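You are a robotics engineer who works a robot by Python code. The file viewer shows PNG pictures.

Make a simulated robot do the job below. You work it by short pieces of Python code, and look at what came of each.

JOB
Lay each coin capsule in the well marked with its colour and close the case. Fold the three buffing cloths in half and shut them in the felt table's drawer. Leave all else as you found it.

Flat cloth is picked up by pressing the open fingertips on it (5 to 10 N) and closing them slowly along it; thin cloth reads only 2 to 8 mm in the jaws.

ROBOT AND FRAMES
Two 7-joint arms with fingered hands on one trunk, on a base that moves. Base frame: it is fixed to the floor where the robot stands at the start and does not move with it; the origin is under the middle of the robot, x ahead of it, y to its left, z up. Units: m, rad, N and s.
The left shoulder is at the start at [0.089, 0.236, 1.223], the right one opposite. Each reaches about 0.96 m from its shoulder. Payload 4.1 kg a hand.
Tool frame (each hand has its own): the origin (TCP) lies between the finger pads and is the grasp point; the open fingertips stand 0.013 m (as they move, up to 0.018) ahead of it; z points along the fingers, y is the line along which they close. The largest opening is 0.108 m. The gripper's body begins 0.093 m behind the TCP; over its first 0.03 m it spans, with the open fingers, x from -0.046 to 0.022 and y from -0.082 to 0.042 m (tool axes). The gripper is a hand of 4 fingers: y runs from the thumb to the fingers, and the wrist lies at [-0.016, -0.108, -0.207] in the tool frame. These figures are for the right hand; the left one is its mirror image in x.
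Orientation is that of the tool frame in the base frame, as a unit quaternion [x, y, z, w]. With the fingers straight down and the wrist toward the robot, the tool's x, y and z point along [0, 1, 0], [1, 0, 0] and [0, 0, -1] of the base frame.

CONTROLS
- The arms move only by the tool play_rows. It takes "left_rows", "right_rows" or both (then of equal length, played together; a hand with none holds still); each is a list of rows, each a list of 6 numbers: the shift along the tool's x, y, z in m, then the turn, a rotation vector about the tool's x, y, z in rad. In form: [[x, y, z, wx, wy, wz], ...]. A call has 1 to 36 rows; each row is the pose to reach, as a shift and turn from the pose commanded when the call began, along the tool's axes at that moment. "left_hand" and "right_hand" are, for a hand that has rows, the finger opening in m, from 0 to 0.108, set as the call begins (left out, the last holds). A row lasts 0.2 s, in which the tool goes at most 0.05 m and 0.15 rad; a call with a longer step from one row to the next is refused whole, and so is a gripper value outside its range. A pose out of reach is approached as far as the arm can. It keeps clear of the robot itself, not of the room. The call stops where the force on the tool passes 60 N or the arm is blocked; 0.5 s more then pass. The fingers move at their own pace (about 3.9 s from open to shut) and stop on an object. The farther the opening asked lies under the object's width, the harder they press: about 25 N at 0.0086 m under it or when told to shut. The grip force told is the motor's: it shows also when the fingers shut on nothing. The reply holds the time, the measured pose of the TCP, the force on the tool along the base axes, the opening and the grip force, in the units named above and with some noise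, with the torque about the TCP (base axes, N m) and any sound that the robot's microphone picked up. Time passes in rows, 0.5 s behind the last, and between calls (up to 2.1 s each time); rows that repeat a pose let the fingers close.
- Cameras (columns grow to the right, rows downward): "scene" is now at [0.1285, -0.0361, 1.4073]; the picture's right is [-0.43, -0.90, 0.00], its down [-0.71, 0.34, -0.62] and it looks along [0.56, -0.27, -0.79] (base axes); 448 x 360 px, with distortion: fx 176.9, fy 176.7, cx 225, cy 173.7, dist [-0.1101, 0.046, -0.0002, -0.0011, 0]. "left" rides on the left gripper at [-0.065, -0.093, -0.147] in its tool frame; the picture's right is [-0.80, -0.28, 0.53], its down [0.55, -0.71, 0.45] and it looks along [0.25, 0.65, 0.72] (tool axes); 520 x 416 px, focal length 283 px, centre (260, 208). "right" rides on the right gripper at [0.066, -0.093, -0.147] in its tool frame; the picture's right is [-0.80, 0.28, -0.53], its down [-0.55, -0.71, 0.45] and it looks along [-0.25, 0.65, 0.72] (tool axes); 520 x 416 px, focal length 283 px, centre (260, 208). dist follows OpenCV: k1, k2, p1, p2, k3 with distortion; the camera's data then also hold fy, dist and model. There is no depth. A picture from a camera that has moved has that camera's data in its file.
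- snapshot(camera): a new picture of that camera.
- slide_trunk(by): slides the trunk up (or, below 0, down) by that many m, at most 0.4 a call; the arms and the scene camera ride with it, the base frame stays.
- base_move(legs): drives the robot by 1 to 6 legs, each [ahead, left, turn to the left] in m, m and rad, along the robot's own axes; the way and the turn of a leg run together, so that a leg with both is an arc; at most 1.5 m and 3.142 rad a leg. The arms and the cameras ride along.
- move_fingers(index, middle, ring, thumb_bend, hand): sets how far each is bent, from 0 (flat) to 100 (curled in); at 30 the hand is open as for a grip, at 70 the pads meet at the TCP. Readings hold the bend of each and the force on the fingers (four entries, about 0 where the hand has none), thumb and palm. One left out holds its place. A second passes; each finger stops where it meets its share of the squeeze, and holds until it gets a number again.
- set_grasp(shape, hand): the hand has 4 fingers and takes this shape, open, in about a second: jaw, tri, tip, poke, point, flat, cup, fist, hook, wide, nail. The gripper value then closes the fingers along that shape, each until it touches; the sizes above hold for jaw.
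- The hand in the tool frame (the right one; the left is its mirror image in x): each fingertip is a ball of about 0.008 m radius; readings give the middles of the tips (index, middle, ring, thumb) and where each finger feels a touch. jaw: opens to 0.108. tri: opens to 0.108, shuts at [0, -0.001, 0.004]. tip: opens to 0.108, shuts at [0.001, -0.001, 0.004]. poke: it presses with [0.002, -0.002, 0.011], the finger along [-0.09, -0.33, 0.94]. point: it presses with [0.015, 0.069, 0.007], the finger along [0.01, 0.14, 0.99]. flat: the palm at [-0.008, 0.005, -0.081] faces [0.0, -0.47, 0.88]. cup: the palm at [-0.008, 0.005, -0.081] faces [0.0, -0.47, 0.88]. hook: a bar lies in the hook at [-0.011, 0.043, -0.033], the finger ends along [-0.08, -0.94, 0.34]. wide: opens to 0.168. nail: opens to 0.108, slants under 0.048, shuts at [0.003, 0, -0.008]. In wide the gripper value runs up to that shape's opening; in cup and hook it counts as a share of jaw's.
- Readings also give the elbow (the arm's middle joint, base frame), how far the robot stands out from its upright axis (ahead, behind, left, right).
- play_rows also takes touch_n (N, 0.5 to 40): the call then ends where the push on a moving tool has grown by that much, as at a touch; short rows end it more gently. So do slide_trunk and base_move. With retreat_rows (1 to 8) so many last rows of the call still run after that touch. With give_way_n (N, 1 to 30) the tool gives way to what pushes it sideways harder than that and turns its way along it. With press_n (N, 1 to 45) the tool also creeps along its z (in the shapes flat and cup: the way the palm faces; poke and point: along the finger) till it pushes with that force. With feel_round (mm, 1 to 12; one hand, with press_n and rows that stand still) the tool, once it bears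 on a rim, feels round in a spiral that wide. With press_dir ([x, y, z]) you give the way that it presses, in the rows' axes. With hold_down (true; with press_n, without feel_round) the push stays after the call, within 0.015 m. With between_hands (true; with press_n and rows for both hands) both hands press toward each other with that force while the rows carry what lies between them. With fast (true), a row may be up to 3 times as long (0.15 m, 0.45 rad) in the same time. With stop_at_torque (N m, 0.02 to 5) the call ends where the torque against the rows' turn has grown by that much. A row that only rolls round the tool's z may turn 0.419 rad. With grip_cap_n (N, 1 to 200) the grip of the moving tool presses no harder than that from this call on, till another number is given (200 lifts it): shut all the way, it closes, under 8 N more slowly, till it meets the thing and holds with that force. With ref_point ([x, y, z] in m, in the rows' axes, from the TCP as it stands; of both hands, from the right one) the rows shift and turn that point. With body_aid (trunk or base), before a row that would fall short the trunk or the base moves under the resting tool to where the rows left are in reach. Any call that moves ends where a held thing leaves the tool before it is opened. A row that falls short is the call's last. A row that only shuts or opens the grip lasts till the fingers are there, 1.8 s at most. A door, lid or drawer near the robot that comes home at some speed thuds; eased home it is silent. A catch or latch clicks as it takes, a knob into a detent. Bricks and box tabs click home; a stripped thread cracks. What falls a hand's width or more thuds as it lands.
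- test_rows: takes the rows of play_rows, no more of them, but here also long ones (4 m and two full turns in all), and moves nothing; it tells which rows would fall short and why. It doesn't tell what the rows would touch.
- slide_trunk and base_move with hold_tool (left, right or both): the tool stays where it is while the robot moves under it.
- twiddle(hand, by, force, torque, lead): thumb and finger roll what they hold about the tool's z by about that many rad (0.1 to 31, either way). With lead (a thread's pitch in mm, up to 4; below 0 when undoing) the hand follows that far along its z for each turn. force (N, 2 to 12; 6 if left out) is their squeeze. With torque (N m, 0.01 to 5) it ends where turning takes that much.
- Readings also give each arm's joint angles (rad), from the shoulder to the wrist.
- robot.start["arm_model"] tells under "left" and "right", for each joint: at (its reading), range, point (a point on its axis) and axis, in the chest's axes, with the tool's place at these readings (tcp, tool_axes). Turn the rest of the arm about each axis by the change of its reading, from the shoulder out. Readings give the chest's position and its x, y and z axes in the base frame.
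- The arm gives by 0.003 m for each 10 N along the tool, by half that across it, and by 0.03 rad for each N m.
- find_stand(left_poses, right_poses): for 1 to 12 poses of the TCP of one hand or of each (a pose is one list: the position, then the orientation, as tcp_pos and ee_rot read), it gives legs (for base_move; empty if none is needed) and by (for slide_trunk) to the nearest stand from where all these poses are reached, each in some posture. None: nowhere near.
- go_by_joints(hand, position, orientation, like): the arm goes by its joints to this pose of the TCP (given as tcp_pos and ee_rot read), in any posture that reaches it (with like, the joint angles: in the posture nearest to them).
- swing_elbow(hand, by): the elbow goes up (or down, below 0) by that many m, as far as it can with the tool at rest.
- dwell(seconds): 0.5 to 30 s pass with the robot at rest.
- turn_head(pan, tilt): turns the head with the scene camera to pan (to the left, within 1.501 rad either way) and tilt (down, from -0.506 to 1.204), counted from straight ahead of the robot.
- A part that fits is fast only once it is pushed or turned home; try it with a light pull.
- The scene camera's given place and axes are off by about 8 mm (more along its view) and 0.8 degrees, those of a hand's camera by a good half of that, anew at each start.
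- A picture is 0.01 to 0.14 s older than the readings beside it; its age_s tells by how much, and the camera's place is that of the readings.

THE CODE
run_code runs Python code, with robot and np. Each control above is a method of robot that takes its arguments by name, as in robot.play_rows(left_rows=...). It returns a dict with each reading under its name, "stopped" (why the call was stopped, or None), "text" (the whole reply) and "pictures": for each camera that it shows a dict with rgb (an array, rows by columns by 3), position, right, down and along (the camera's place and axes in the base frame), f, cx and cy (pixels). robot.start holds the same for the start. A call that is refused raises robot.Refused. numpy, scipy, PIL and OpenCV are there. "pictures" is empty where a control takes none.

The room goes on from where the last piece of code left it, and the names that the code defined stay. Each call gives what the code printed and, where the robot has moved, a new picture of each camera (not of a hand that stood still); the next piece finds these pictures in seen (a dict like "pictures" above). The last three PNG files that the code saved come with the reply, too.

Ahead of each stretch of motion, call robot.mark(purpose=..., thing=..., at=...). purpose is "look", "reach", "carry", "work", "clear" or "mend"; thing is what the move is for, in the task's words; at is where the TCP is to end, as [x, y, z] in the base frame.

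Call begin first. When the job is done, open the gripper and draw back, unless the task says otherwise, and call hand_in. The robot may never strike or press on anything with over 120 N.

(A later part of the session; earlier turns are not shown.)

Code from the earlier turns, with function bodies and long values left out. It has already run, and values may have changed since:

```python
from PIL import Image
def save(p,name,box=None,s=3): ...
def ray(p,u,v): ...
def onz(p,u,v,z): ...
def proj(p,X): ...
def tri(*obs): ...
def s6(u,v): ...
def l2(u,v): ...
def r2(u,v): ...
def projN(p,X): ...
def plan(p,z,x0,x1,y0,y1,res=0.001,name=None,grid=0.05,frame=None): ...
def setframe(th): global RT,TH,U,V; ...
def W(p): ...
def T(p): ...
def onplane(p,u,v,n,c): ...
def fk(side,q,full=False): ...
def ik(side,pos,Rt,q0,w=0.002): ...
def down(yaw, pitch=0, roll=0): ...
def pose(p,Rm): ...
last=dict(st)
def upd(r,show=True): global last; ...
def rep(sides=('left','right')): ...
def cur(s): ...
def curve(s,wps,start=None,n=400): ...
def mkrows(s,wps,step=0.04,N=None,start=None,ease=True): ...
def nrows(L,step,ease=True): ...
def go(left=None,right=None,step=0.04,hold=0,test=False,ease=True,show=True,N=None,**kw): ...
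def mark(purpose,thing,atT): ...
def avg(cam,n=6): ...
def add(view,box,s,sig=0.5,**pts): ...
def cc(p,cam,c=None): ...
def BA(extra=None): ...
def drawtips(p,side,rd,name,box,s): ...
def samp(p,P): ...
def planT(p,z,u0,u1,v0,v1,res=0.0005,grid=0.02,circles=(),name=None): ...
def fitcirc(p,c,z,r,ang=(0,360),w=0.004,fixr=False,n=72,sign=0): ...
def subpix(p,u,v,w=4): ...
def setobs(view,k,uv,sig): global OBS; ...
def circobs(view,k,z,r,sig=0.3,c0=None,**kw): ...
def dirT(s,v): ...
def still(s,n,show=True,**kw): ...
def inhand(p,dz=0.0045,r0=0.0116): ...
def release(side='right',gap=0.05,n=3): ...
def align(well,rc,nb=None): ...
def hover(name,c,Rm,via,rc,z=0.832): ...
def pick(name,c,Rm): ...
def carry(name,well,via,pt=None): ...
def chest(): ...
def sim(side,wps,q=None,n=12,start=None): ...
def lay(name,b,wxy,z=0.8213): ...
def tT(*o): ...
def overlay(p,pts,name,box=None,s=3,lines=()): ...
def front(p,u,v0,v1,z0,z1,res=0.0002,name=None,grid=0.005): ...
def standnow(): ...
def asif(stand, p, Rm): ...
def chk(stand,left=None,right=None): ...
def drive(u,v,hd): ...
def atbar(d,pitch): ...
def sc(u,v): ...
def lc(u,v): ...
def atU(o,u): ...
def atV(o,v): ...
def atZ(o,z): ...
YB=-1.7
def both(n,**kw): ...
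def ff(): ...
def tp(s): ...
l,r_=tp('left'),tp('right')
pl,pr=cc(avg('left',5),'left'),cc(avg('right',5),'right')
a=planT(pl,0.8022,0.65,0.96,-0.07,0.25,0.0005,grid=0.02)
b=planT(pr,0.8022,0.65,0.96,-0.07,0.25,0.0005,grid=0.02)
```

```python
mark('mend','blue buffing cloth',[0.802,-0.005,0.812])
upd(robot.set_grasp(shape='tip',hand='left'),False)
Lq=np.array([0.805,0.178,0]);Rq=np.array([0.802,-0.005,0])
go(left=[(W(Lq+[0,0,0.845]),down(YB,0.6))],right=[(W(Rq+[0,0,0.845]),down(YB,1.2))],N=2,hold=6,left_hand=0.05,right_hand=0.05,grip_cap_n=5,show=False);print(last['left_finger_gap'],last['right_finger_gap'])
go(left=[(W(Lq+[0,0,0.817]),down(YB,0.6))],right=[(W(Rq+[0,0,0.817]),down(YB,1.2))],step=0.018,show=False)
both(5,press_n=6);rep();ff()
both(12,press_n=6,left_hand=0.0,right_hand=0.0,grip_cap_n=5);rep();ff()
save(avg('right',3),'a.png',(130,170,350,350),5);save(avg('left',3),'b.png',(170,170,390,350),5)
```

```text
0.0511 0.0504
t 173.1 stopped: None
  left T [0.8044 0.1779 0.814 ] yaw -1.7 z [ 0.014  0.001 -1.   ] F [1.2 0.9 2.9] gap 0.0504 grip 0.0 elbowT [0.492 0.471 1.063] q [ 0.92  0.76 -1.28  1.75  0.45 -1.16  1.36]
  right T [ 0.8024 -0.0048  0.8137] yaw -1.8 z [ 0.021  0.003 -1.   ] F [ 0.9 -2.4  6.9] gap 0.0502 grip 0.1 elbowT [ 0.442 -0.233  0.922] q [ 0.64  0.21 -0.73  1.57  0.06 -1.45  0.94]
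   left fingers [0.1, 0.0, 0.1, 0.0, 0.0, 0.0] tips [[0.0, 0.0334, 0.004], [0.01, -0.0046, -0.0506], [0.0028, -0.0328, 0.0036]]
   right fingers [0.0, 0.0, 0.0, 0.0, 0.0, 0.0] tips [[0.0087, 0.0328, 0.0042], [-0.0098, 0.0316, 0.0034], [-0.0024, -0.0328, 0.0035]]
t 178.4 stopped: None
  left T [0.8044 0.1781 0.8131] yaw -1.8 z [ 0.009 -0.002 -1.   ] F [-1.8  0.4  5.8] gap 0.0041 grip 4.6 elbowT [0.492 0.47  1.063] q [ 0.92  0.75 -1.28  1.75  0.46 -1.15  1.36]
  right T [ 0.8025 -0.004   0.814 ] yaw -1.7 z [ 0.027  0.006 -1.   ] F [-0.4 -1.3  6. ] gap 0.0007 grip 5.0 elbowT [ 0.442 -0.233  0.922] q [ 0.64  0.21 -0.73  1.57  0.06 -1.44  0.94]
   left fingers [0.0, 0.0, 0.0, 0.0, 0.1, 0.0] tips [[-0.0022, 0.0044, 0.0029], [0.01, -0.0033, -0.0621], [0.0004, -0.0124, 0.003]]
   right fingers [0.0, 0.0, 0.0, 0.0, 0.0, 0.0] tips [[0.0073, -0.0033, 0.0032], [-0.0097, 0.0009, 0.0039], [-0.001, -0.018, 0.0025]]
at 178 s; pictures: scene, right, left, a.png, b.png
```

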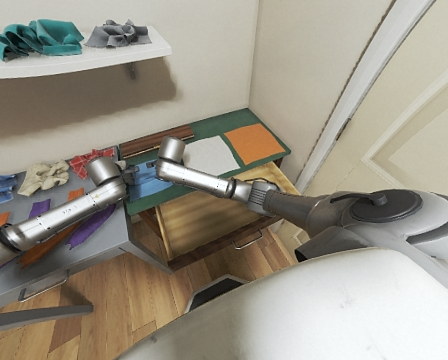

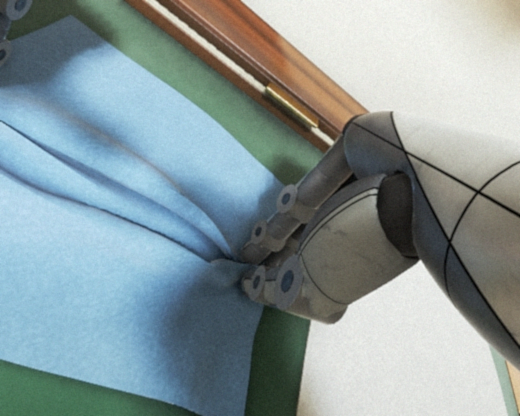

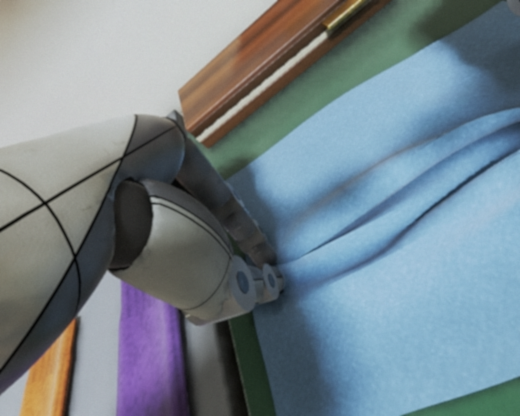

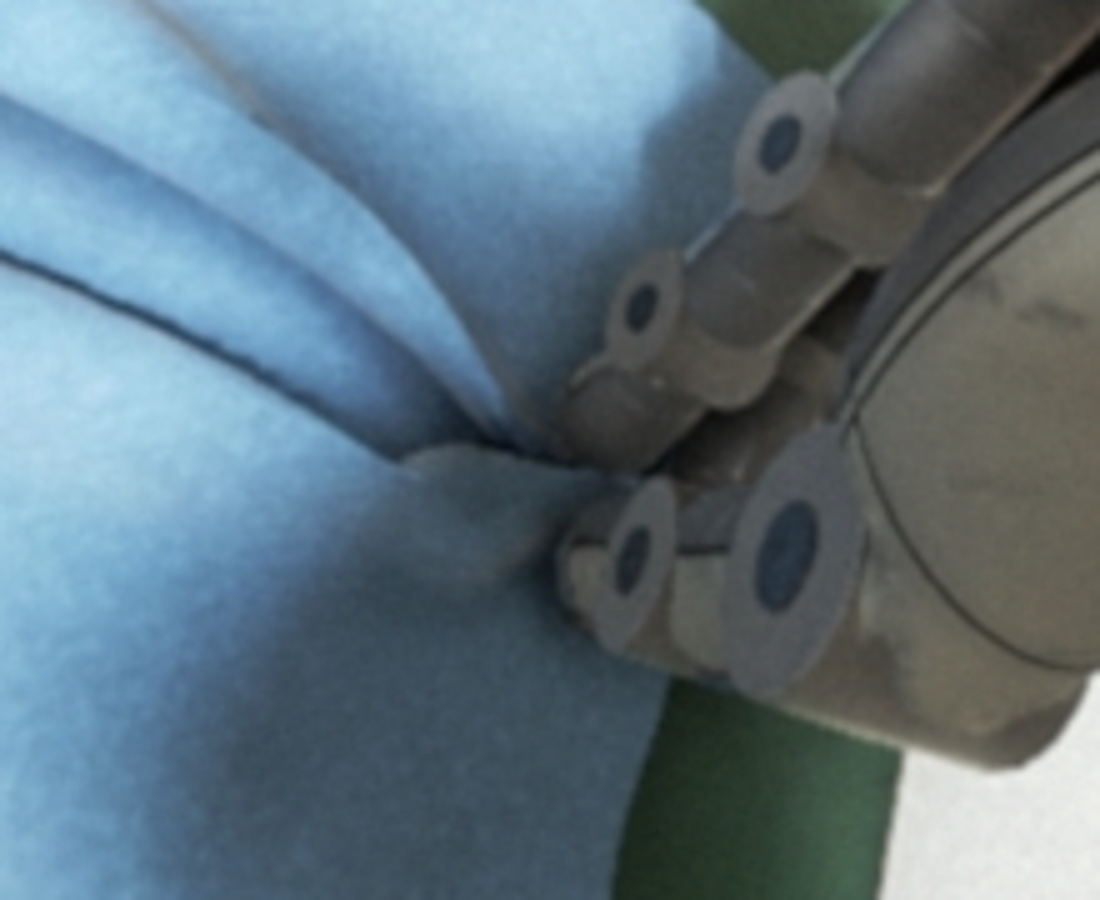

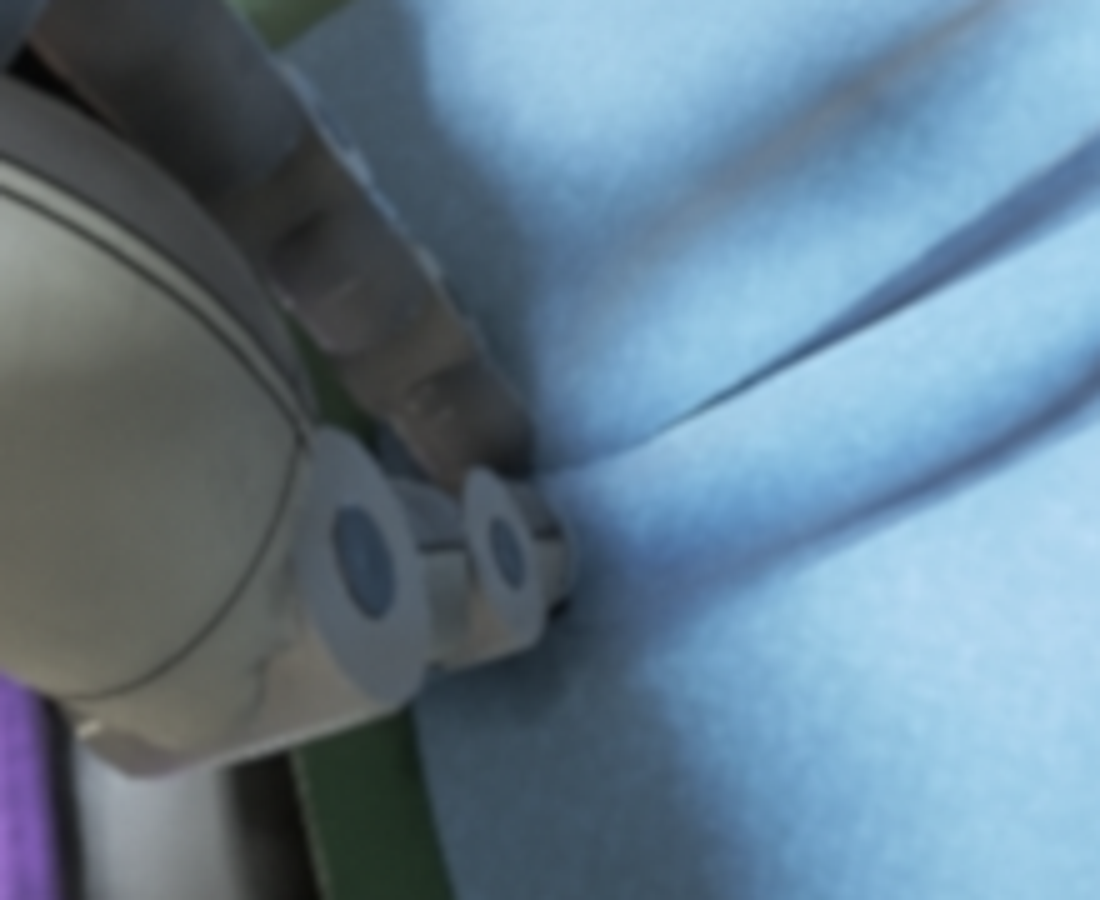

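```python
mark('work','fold the blue buffing cloth',[0.80,-0.005,0.92])
def liftrows(s,hs): 
    up=np.array(dirT(s,[0,0,1]));return [list(up*h)+[0,0,0] for h in hs]
hs=[0.002,0.004,0.007,0.012,0.018,0.025,0.03]
upd(robot.play_rows(left_rows=liftrows('left',hs),right_rows=liftrows('right',hs)));ff()
save(avg('right',3),'a.png',(130,170,350,350),5);save(avg('left',3),'b.png',(170,170,390,350),5)
```

```text
t 180.3 stopped: None
  left T [0.8051 0.1776 0.8409] yaw -1.7 z [ 0.011 -0.002 -1.   ] F [ 1.1  0.9 -1.6] gap 0.004 grip 4.7 elbowT [0.496 0.475 1.076] q [ 0.95  0.78 -1.25  1.8   0.5  -1.2   1.35]
  right T [ 0.8034 -0.0043  0.8418] yaw -1.8 z [ 0.027  0.006 -1.   ] F [-0.4  0.4  1.5] gap 0.0 grip 5.1 elbowT [ 0.45  -0.231  0.928] q [ 0.66  0.21 -0.71  1.62  0.08 -1.51  0.92]
   left fingers [0.0, 0.0, 0.0, 0.0, 0.0, 0.0] tips [[-0.0022, 0.0044, 0.0029], [0.01, -0.0033, -0.0621], [-0.0011, -0.0116, 0.0031]]
   right fingers [0.0, 0.1, 0.0, 0.0, 0.0, 0.0] tips [[0.009, -0.0011, 0.0029], [-0.0089, 0.0001, 0.0034], [0.0002, -0.0163, 0.0028]]
at 180 s; pictures: scene, right, left, a.png, b.png
```

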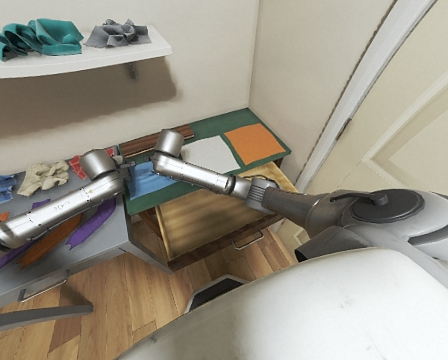

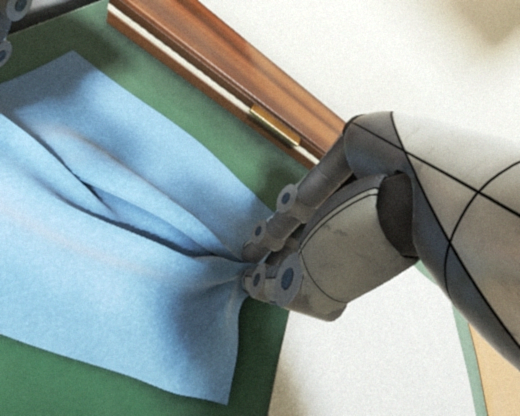

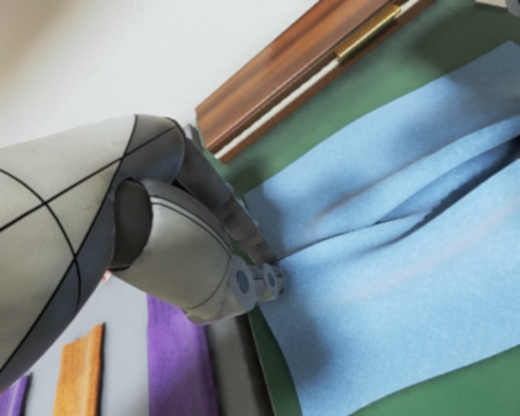

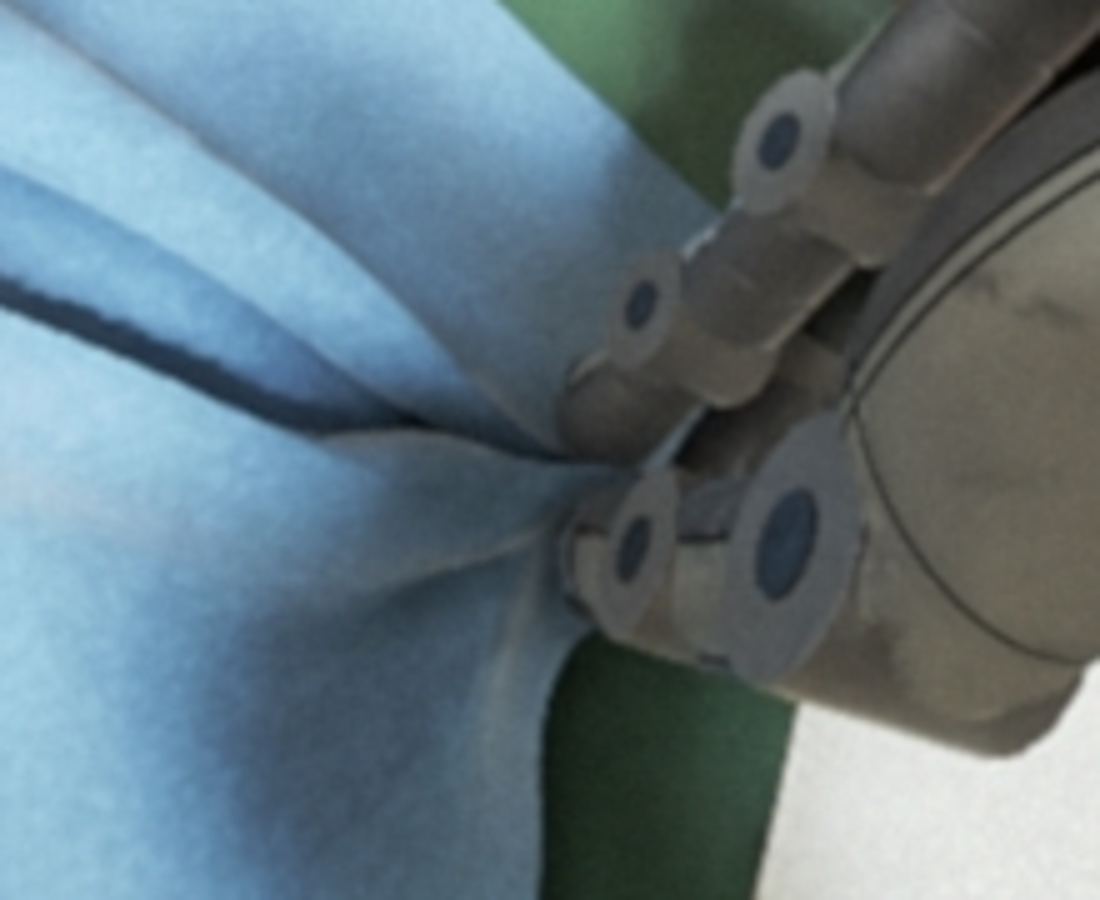

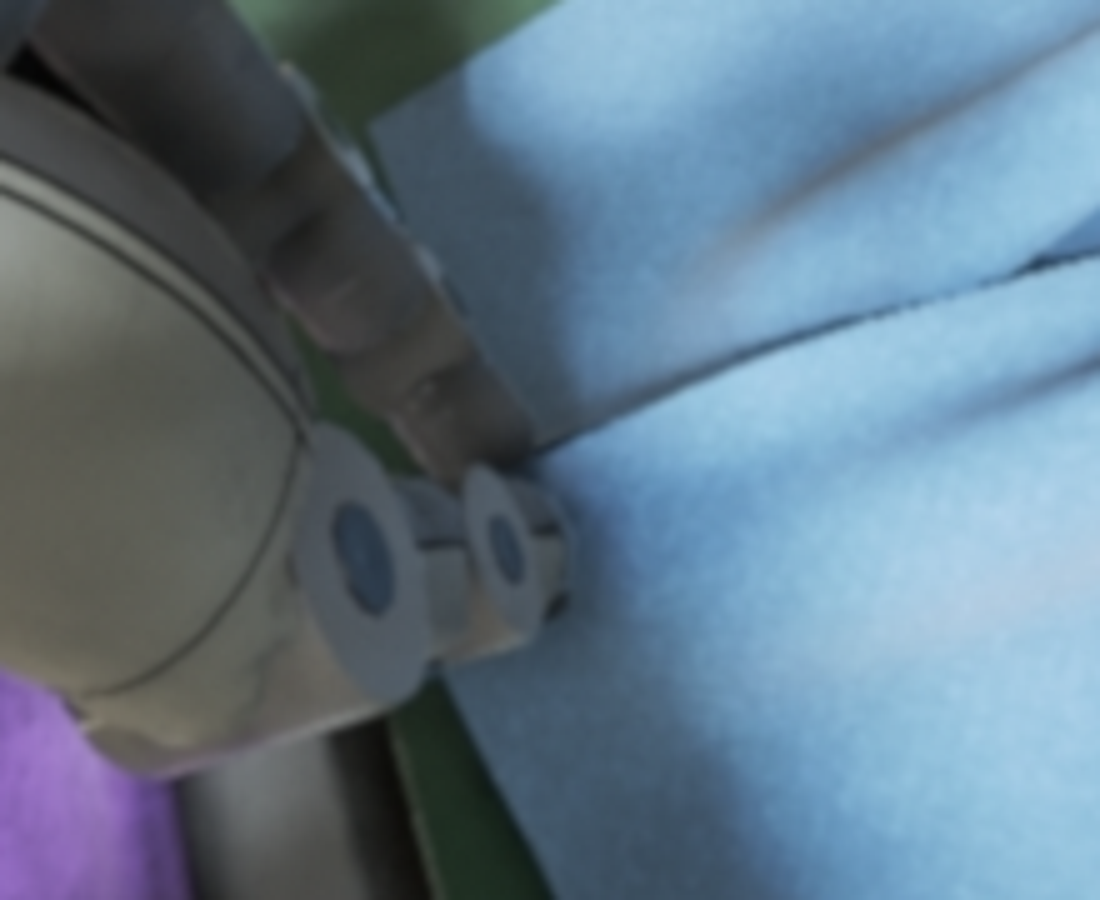

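```python
l,r_=tp('left'),tp('right')
go(left=[(W([0.795,l[1],0.94]),None)],right=[(W([0.795,r_[1],0.94]),None)],step=0.016);ff()
PL1,PR1=avg('left',4),avg('right',4)
save(PR1,'a.png',None,2.3);save(PL1,'b.png',None,2.3);save(avg('scene',4),'c.png',(100,120,220,240),8)
```

```text
t 182.4 stopped: None
  left T [0.7954 0.1779 0.9396] yaw -1.7 z [ 0.011 -0.002 -1.   ] F [ 2.   0.9 -0.7] gap 0.0041 grip 5.0 elbowT [0.507 0.49  1.129] q [ 1.07  0.86 -1.18  1.96  0.66 -1.35  1.34]
  right T [ 0.7945 -0.0043  0.9399] yaw -1.8 z [ 0.027  0.006 -1.   ] F [ 0.3 -0.2 -0.1] gap 0.0 grip 4.8 elbowT [ 0.482 -0.225  0.959] q [ 0.77  0.21 -0.63  1.77  0.15 -1.75  0.89]
   left fingers [0.0, 0.0, 0.1, 0.0, 0.0, 0.1] tips [[-0.0022, 0.0044, 0.0029], [0.01, -0.0033, -0.0621], [-0.0011, -0.0116, 0.0031]]
   right fingers [0.0, 0.0, 0.0, 0.0, 0.0, 0.1] tips [[0.009, -0.0011, 0.0029], [-0.0089, 0.0001, 0.0034], [0.0002, -0.0163, 0.0028]]
at 183 s; pictures: scene, right, left, a.png, b.png, c.png
```

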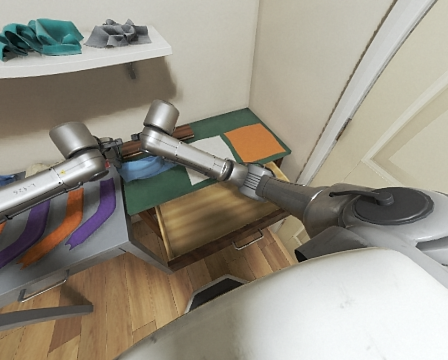

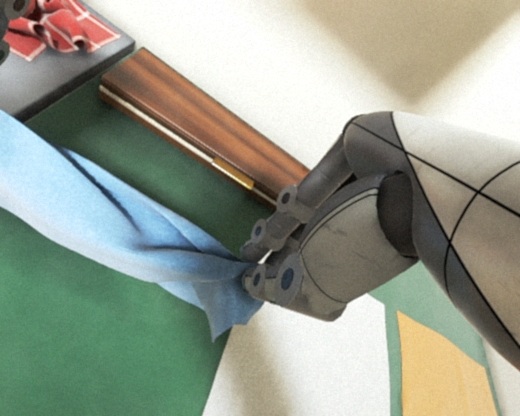

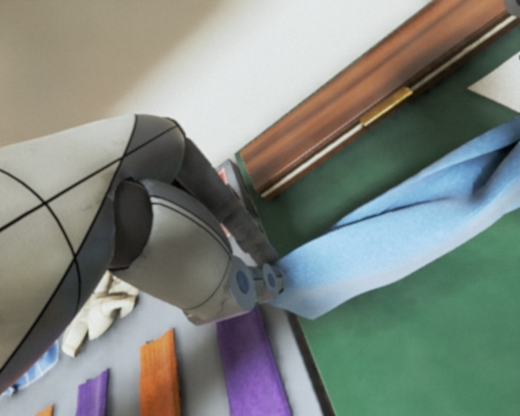

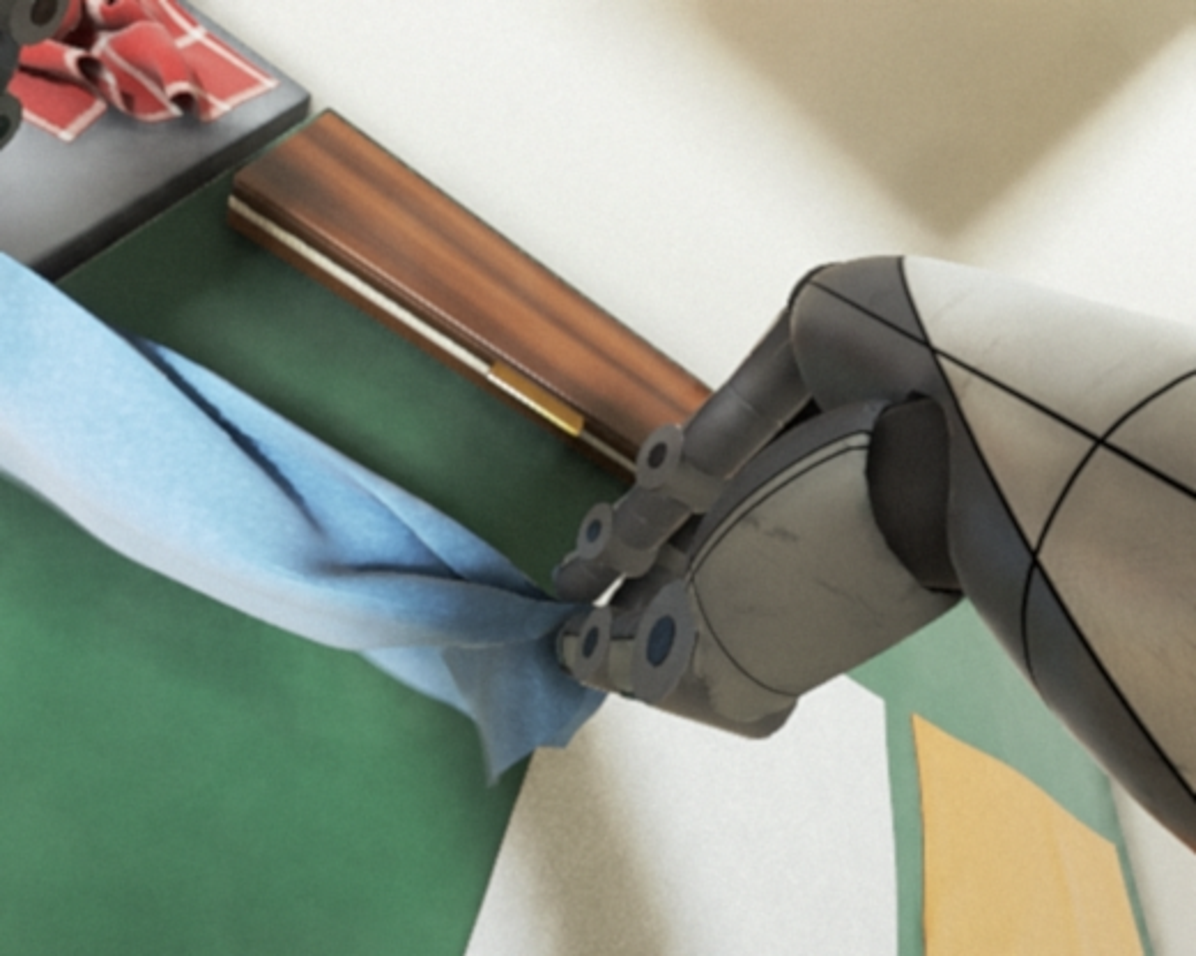

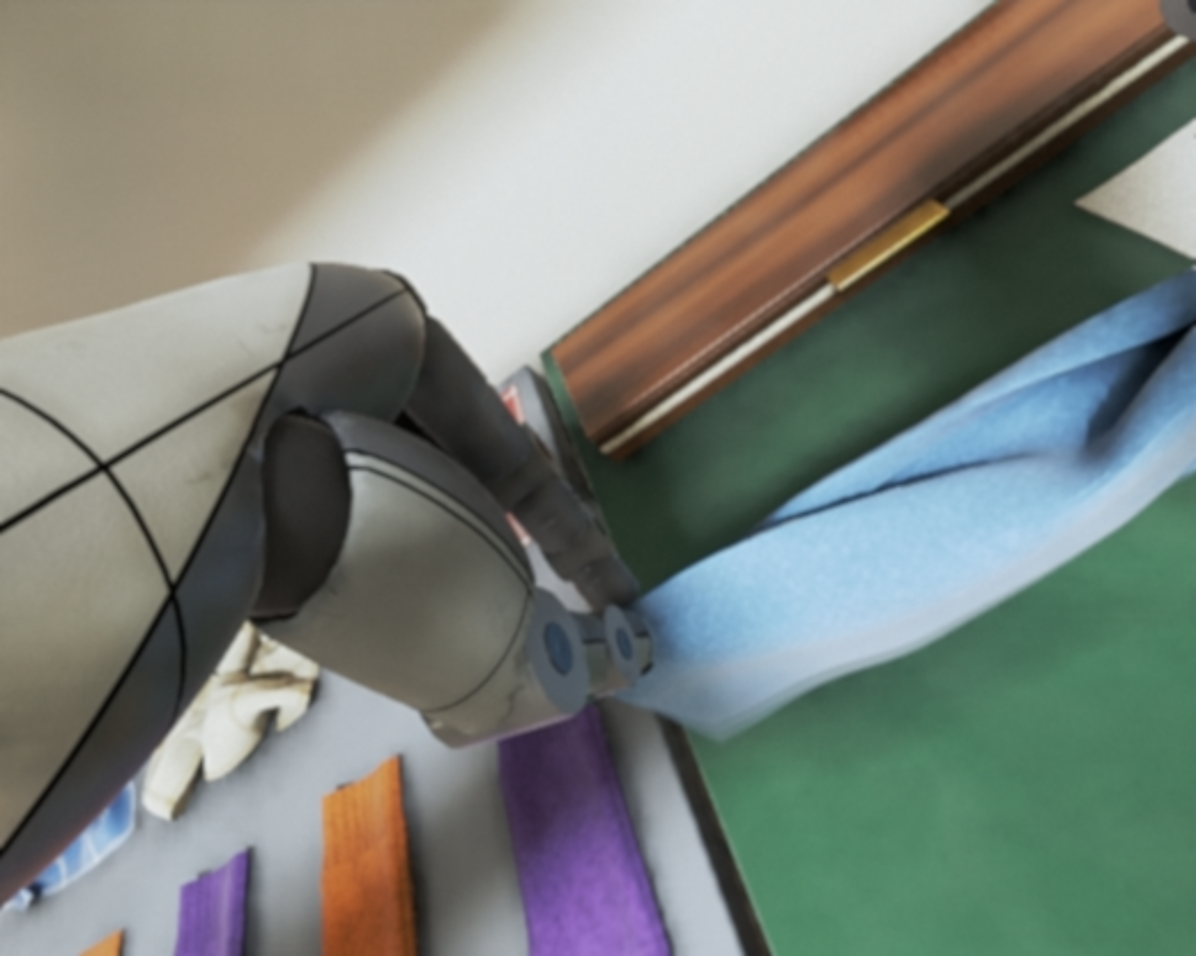

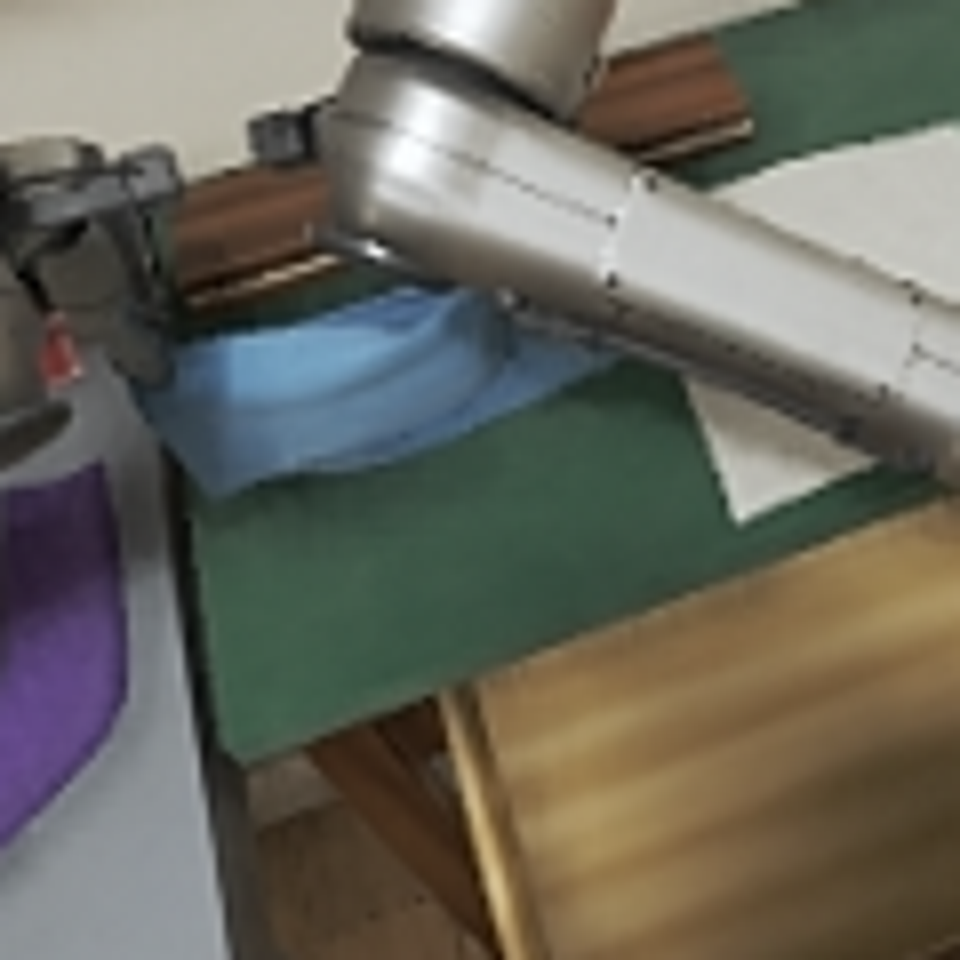

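```python
Sx=cc(avg('scene',8),'scene');pl,pr=cc(PL1,'left'),cc(PR1,'right')
print('near-left corner',tT((Sx,100+215/8,120+497/8),(pl,720/2.3,740/2.3)))
for u in(0.77,0.785,0.80): print(u,atU((pr,495/2.3,780/2.3),u),atU((pr,560/2.3,745/2.3),u))
a=front(Sx,0.785,-0.08,0.25,0.79,0.96,res=0.0004,grid=0.01);b=front(pr,0.785,-0.08,0.25,0.79,0.96,res=0.0004,grid=0.01);c=front(pl,0.785,-0.08,0.25,0.79,0.96,res=0.0004,grid=0.01)
Image.fromarray(np.vstack([a,b,c])).save('a.png')
```

```text
near-left corner (array([0.7825, 0.1913, 0.844 ]), array([0.0011, 0.0011]))
0.77 [ 0.77   -0.0347  0.8217] [ 0.77   -0.0284  0.8847]
0.785 [ 0.785  -0.0546  0.7687] [ 0.785  -0.047   0.8446]
0.8 [ 0.8    -0.0746  0.7156] [ 0.8    -0.0656  0.8045]
at 183 s; pictures: a.png
```

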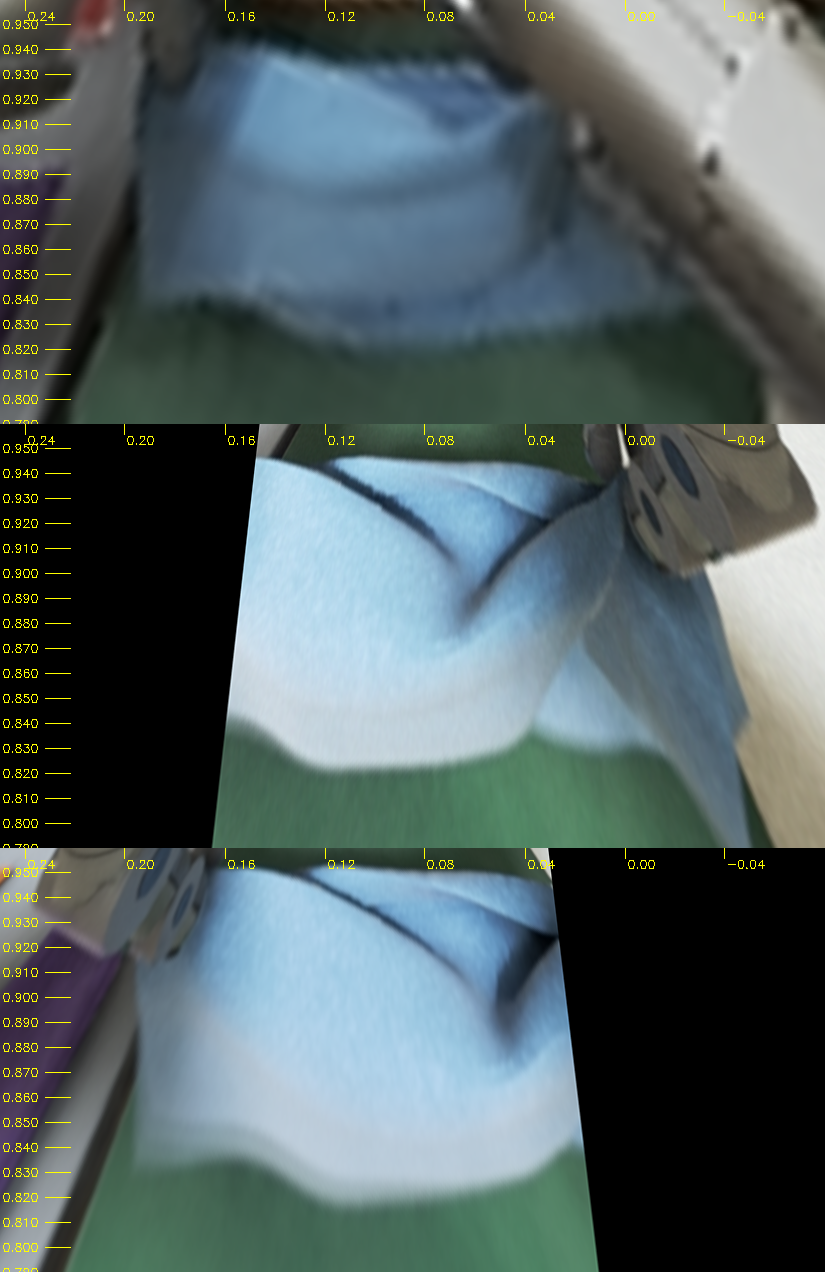

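```python
mark('mend','blue buffing cloth',[0.82,-0.004,0.822])
l,r_=tp('left'),tp('right')
def two(pts,vl,vr,**kw):
    # pts: (u,z[,pitch]) shared by both hands
    def wps(s,v):
        out=[]
        for i,q in enumerate(pts):
            vv=v[i] if np.ndim(v) else v
            out.append((W([q[0],vv,q[1]]),None if len(q)<3 else down(*q[2][s]) if isinstance(q[2],dict) else down(0,q[2])))
        return out
    return go(left=wps('left',vl),right=wps('right',vr),**kw)
two([(0.74,0.958),(0.70,0.955)],l[1],r_[1]-0.002,step=0.022,show=False)
two([(0.735,0.915),(0.825,0.826)],l[1],r_[1]-0.002,step=0.016);ff()
pl,pr,ps=cc(avg('left',4),'left'),cc(avg('right',4),'right'),cc(avg('scene',6),'scene')
a=planT(pl,0.804,0.63,0.9,-0.08,0.25,0.0005,grid=0.02);b=planT(pr,0.804,0.63,0.9,-0.08,0.25,0.0005,grid=0.02)
Image.fromarray(np.hstack([a,b])).save('a.png');planT(ps,0.804,0.63,0.9,-0.08,0.25,0.0004,grid=0.02,name='b.png');
```

```text
t 188.4 stopped: None
  left T [0.825  0.1772 0.8255] yaw -1.8 z [ 0.011 -0.002 -1.   ] F [-0.1  0.8 -0.2] gap 0.0043 grip 5.3 elbowT [0.501 0.463 1.07 ] q [ 0.96  0.74 -1.26  1.7   0.5  -1.14  1.32]
  right T [ 0.8245 -0.0069  0.8267] yaw -1.7 z [ 0.027  0.006 -1.   ] F [-0.1  0.2  0.6] gap 0.0 grip 5.0 elbowT [ 0.465 -0.241  0.942] q [ 0.71  0.25 -0.76  1.54  0.13 -1.43  0.97]
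   left fingers [0.0, 0.1, 0.0, 0.1, 0.1, 0.0] tips [[-0.0022, 0.0044, 0.0029], [0.01, -0.0033, -0.0621], [-0.0011, -0.0116, 0.0031]]
   right fingers [0.0, 0.1, 0.0, 0.0, 0.0, 0.0] tips [[0.009, -0.0011, 0.0029], [-0.009, -0.0001, 0.0038], [0.0002, -0.0163, 0.0028]]
at 188 s; pictures: scene, right, left, a.png, b.png
```

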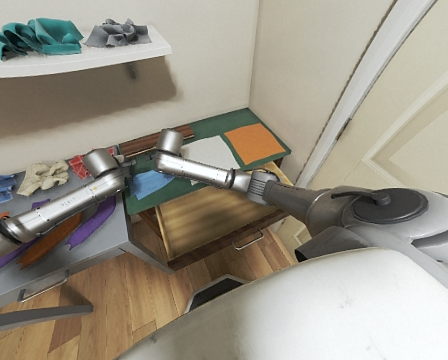

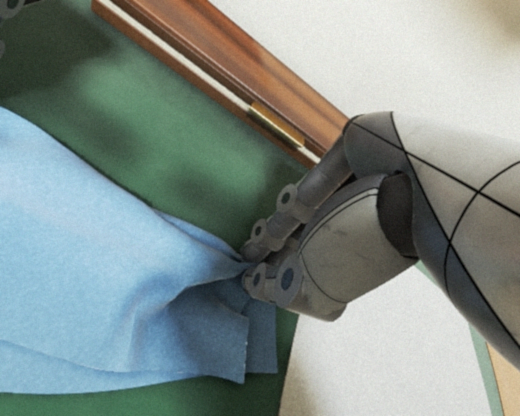

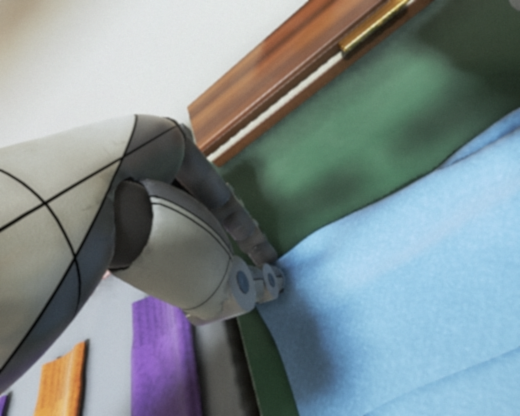

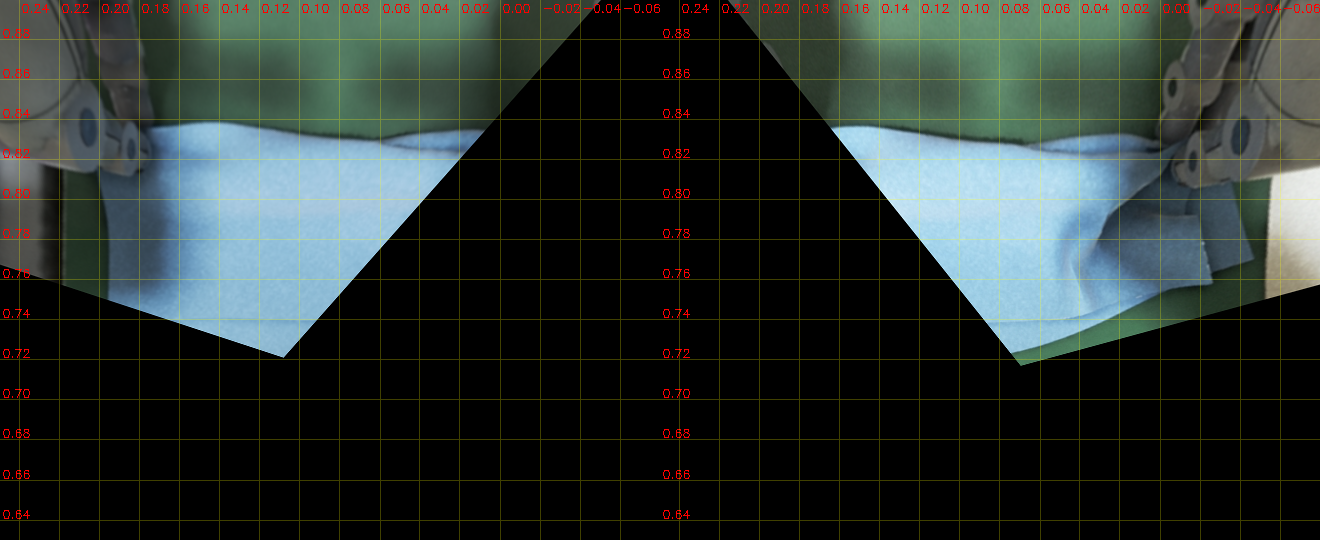

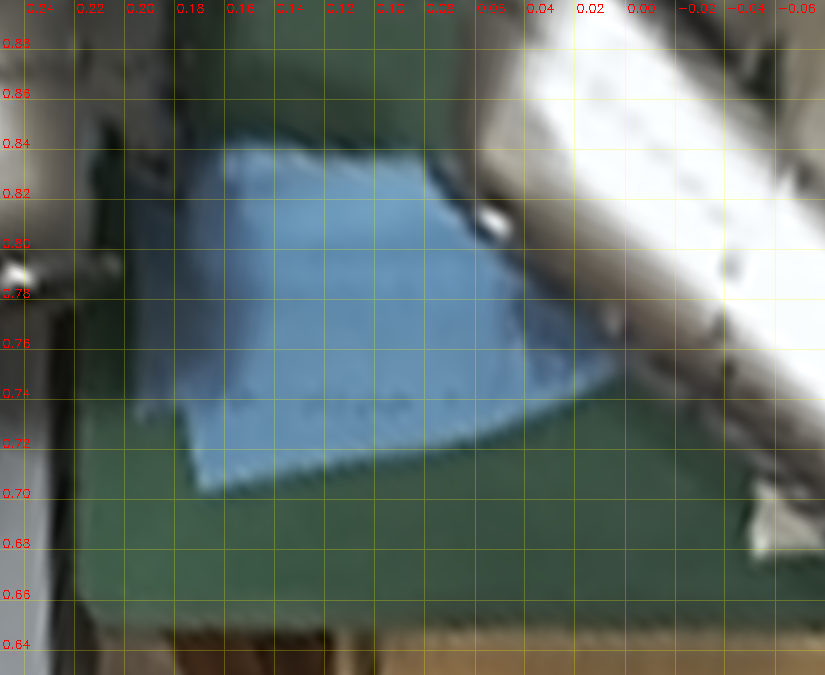

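```python
hs=[0,0,0,0.003,0.012,0.025,0.04,0.05]
def relrows(s,pts): 
    Rm=cur(s)[1];return [list(Rm.T@W(q))+[0,0,0] for q in pts]
pts=[[0,0,0]]*3+[[0,0,0.004],[0,0,0.014],[-0.004,0,0.028],[-0.016,0,0.042],[-0.035,0,0.05],[-0.05,0,0.052],[-0.056,0,0.052]]
upd(robot.play_rows(left_rows=relrows('left',pts),right_rows=relrows('right',pts),left_hand=0.045,right_hand=0.045))
def look(z=0.804,u0=0.63,u1=0.9,v0=-0.08,v1=0.25,res=0.0005,scene=True):
    global pl,pr,ps
    pl,pr=cc(avg('left',4),'left'),cc(avg('right',4),'right')
    a=planT(pl,z,u0,u1,v0,v1,res,grid=0.02);b=planT(pr,z,u0,u1,v0,v1,res,grid=0.02)
    Image.fromarray(np.hstack([a,b])).save('a.png')
    if scene: ps=cc(avg('scene',6),'scene');planT(ps,z,u0,u1,v0,v1,res,grid=0.02,name='b.png')
look()
save(pr,'c.png',(60,180,340,416),4)
```

```text
t 191.7 stopped: None
  left T [0.7689 0.1775 0.8776] yaw -1.7 z [ 0.011 -0.002 -1.   ] F [4.5 0.3 1.6] gap 0.0445 grip 0.0 elbowT [0.489 0.495 1.092] q [ 0.96  0.84 -1.23  1.98  0.52 -1.31  1.4 ]
  right T [ 0.7687 -0.007   0.8783] yaw -1.7 z [ 0.028  0.007 -1.   ] F [ 0.7 -0.1  1. ] gap 0.0437 grip 0.1 elbowT [ 0.452 -0.25   0.933] q [ 0.66  0.26 -0.74  1.8   0.11 -1.66  0.98]
at 192 s; pictures: scene, right, left, a.png, b.png, c.png
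```

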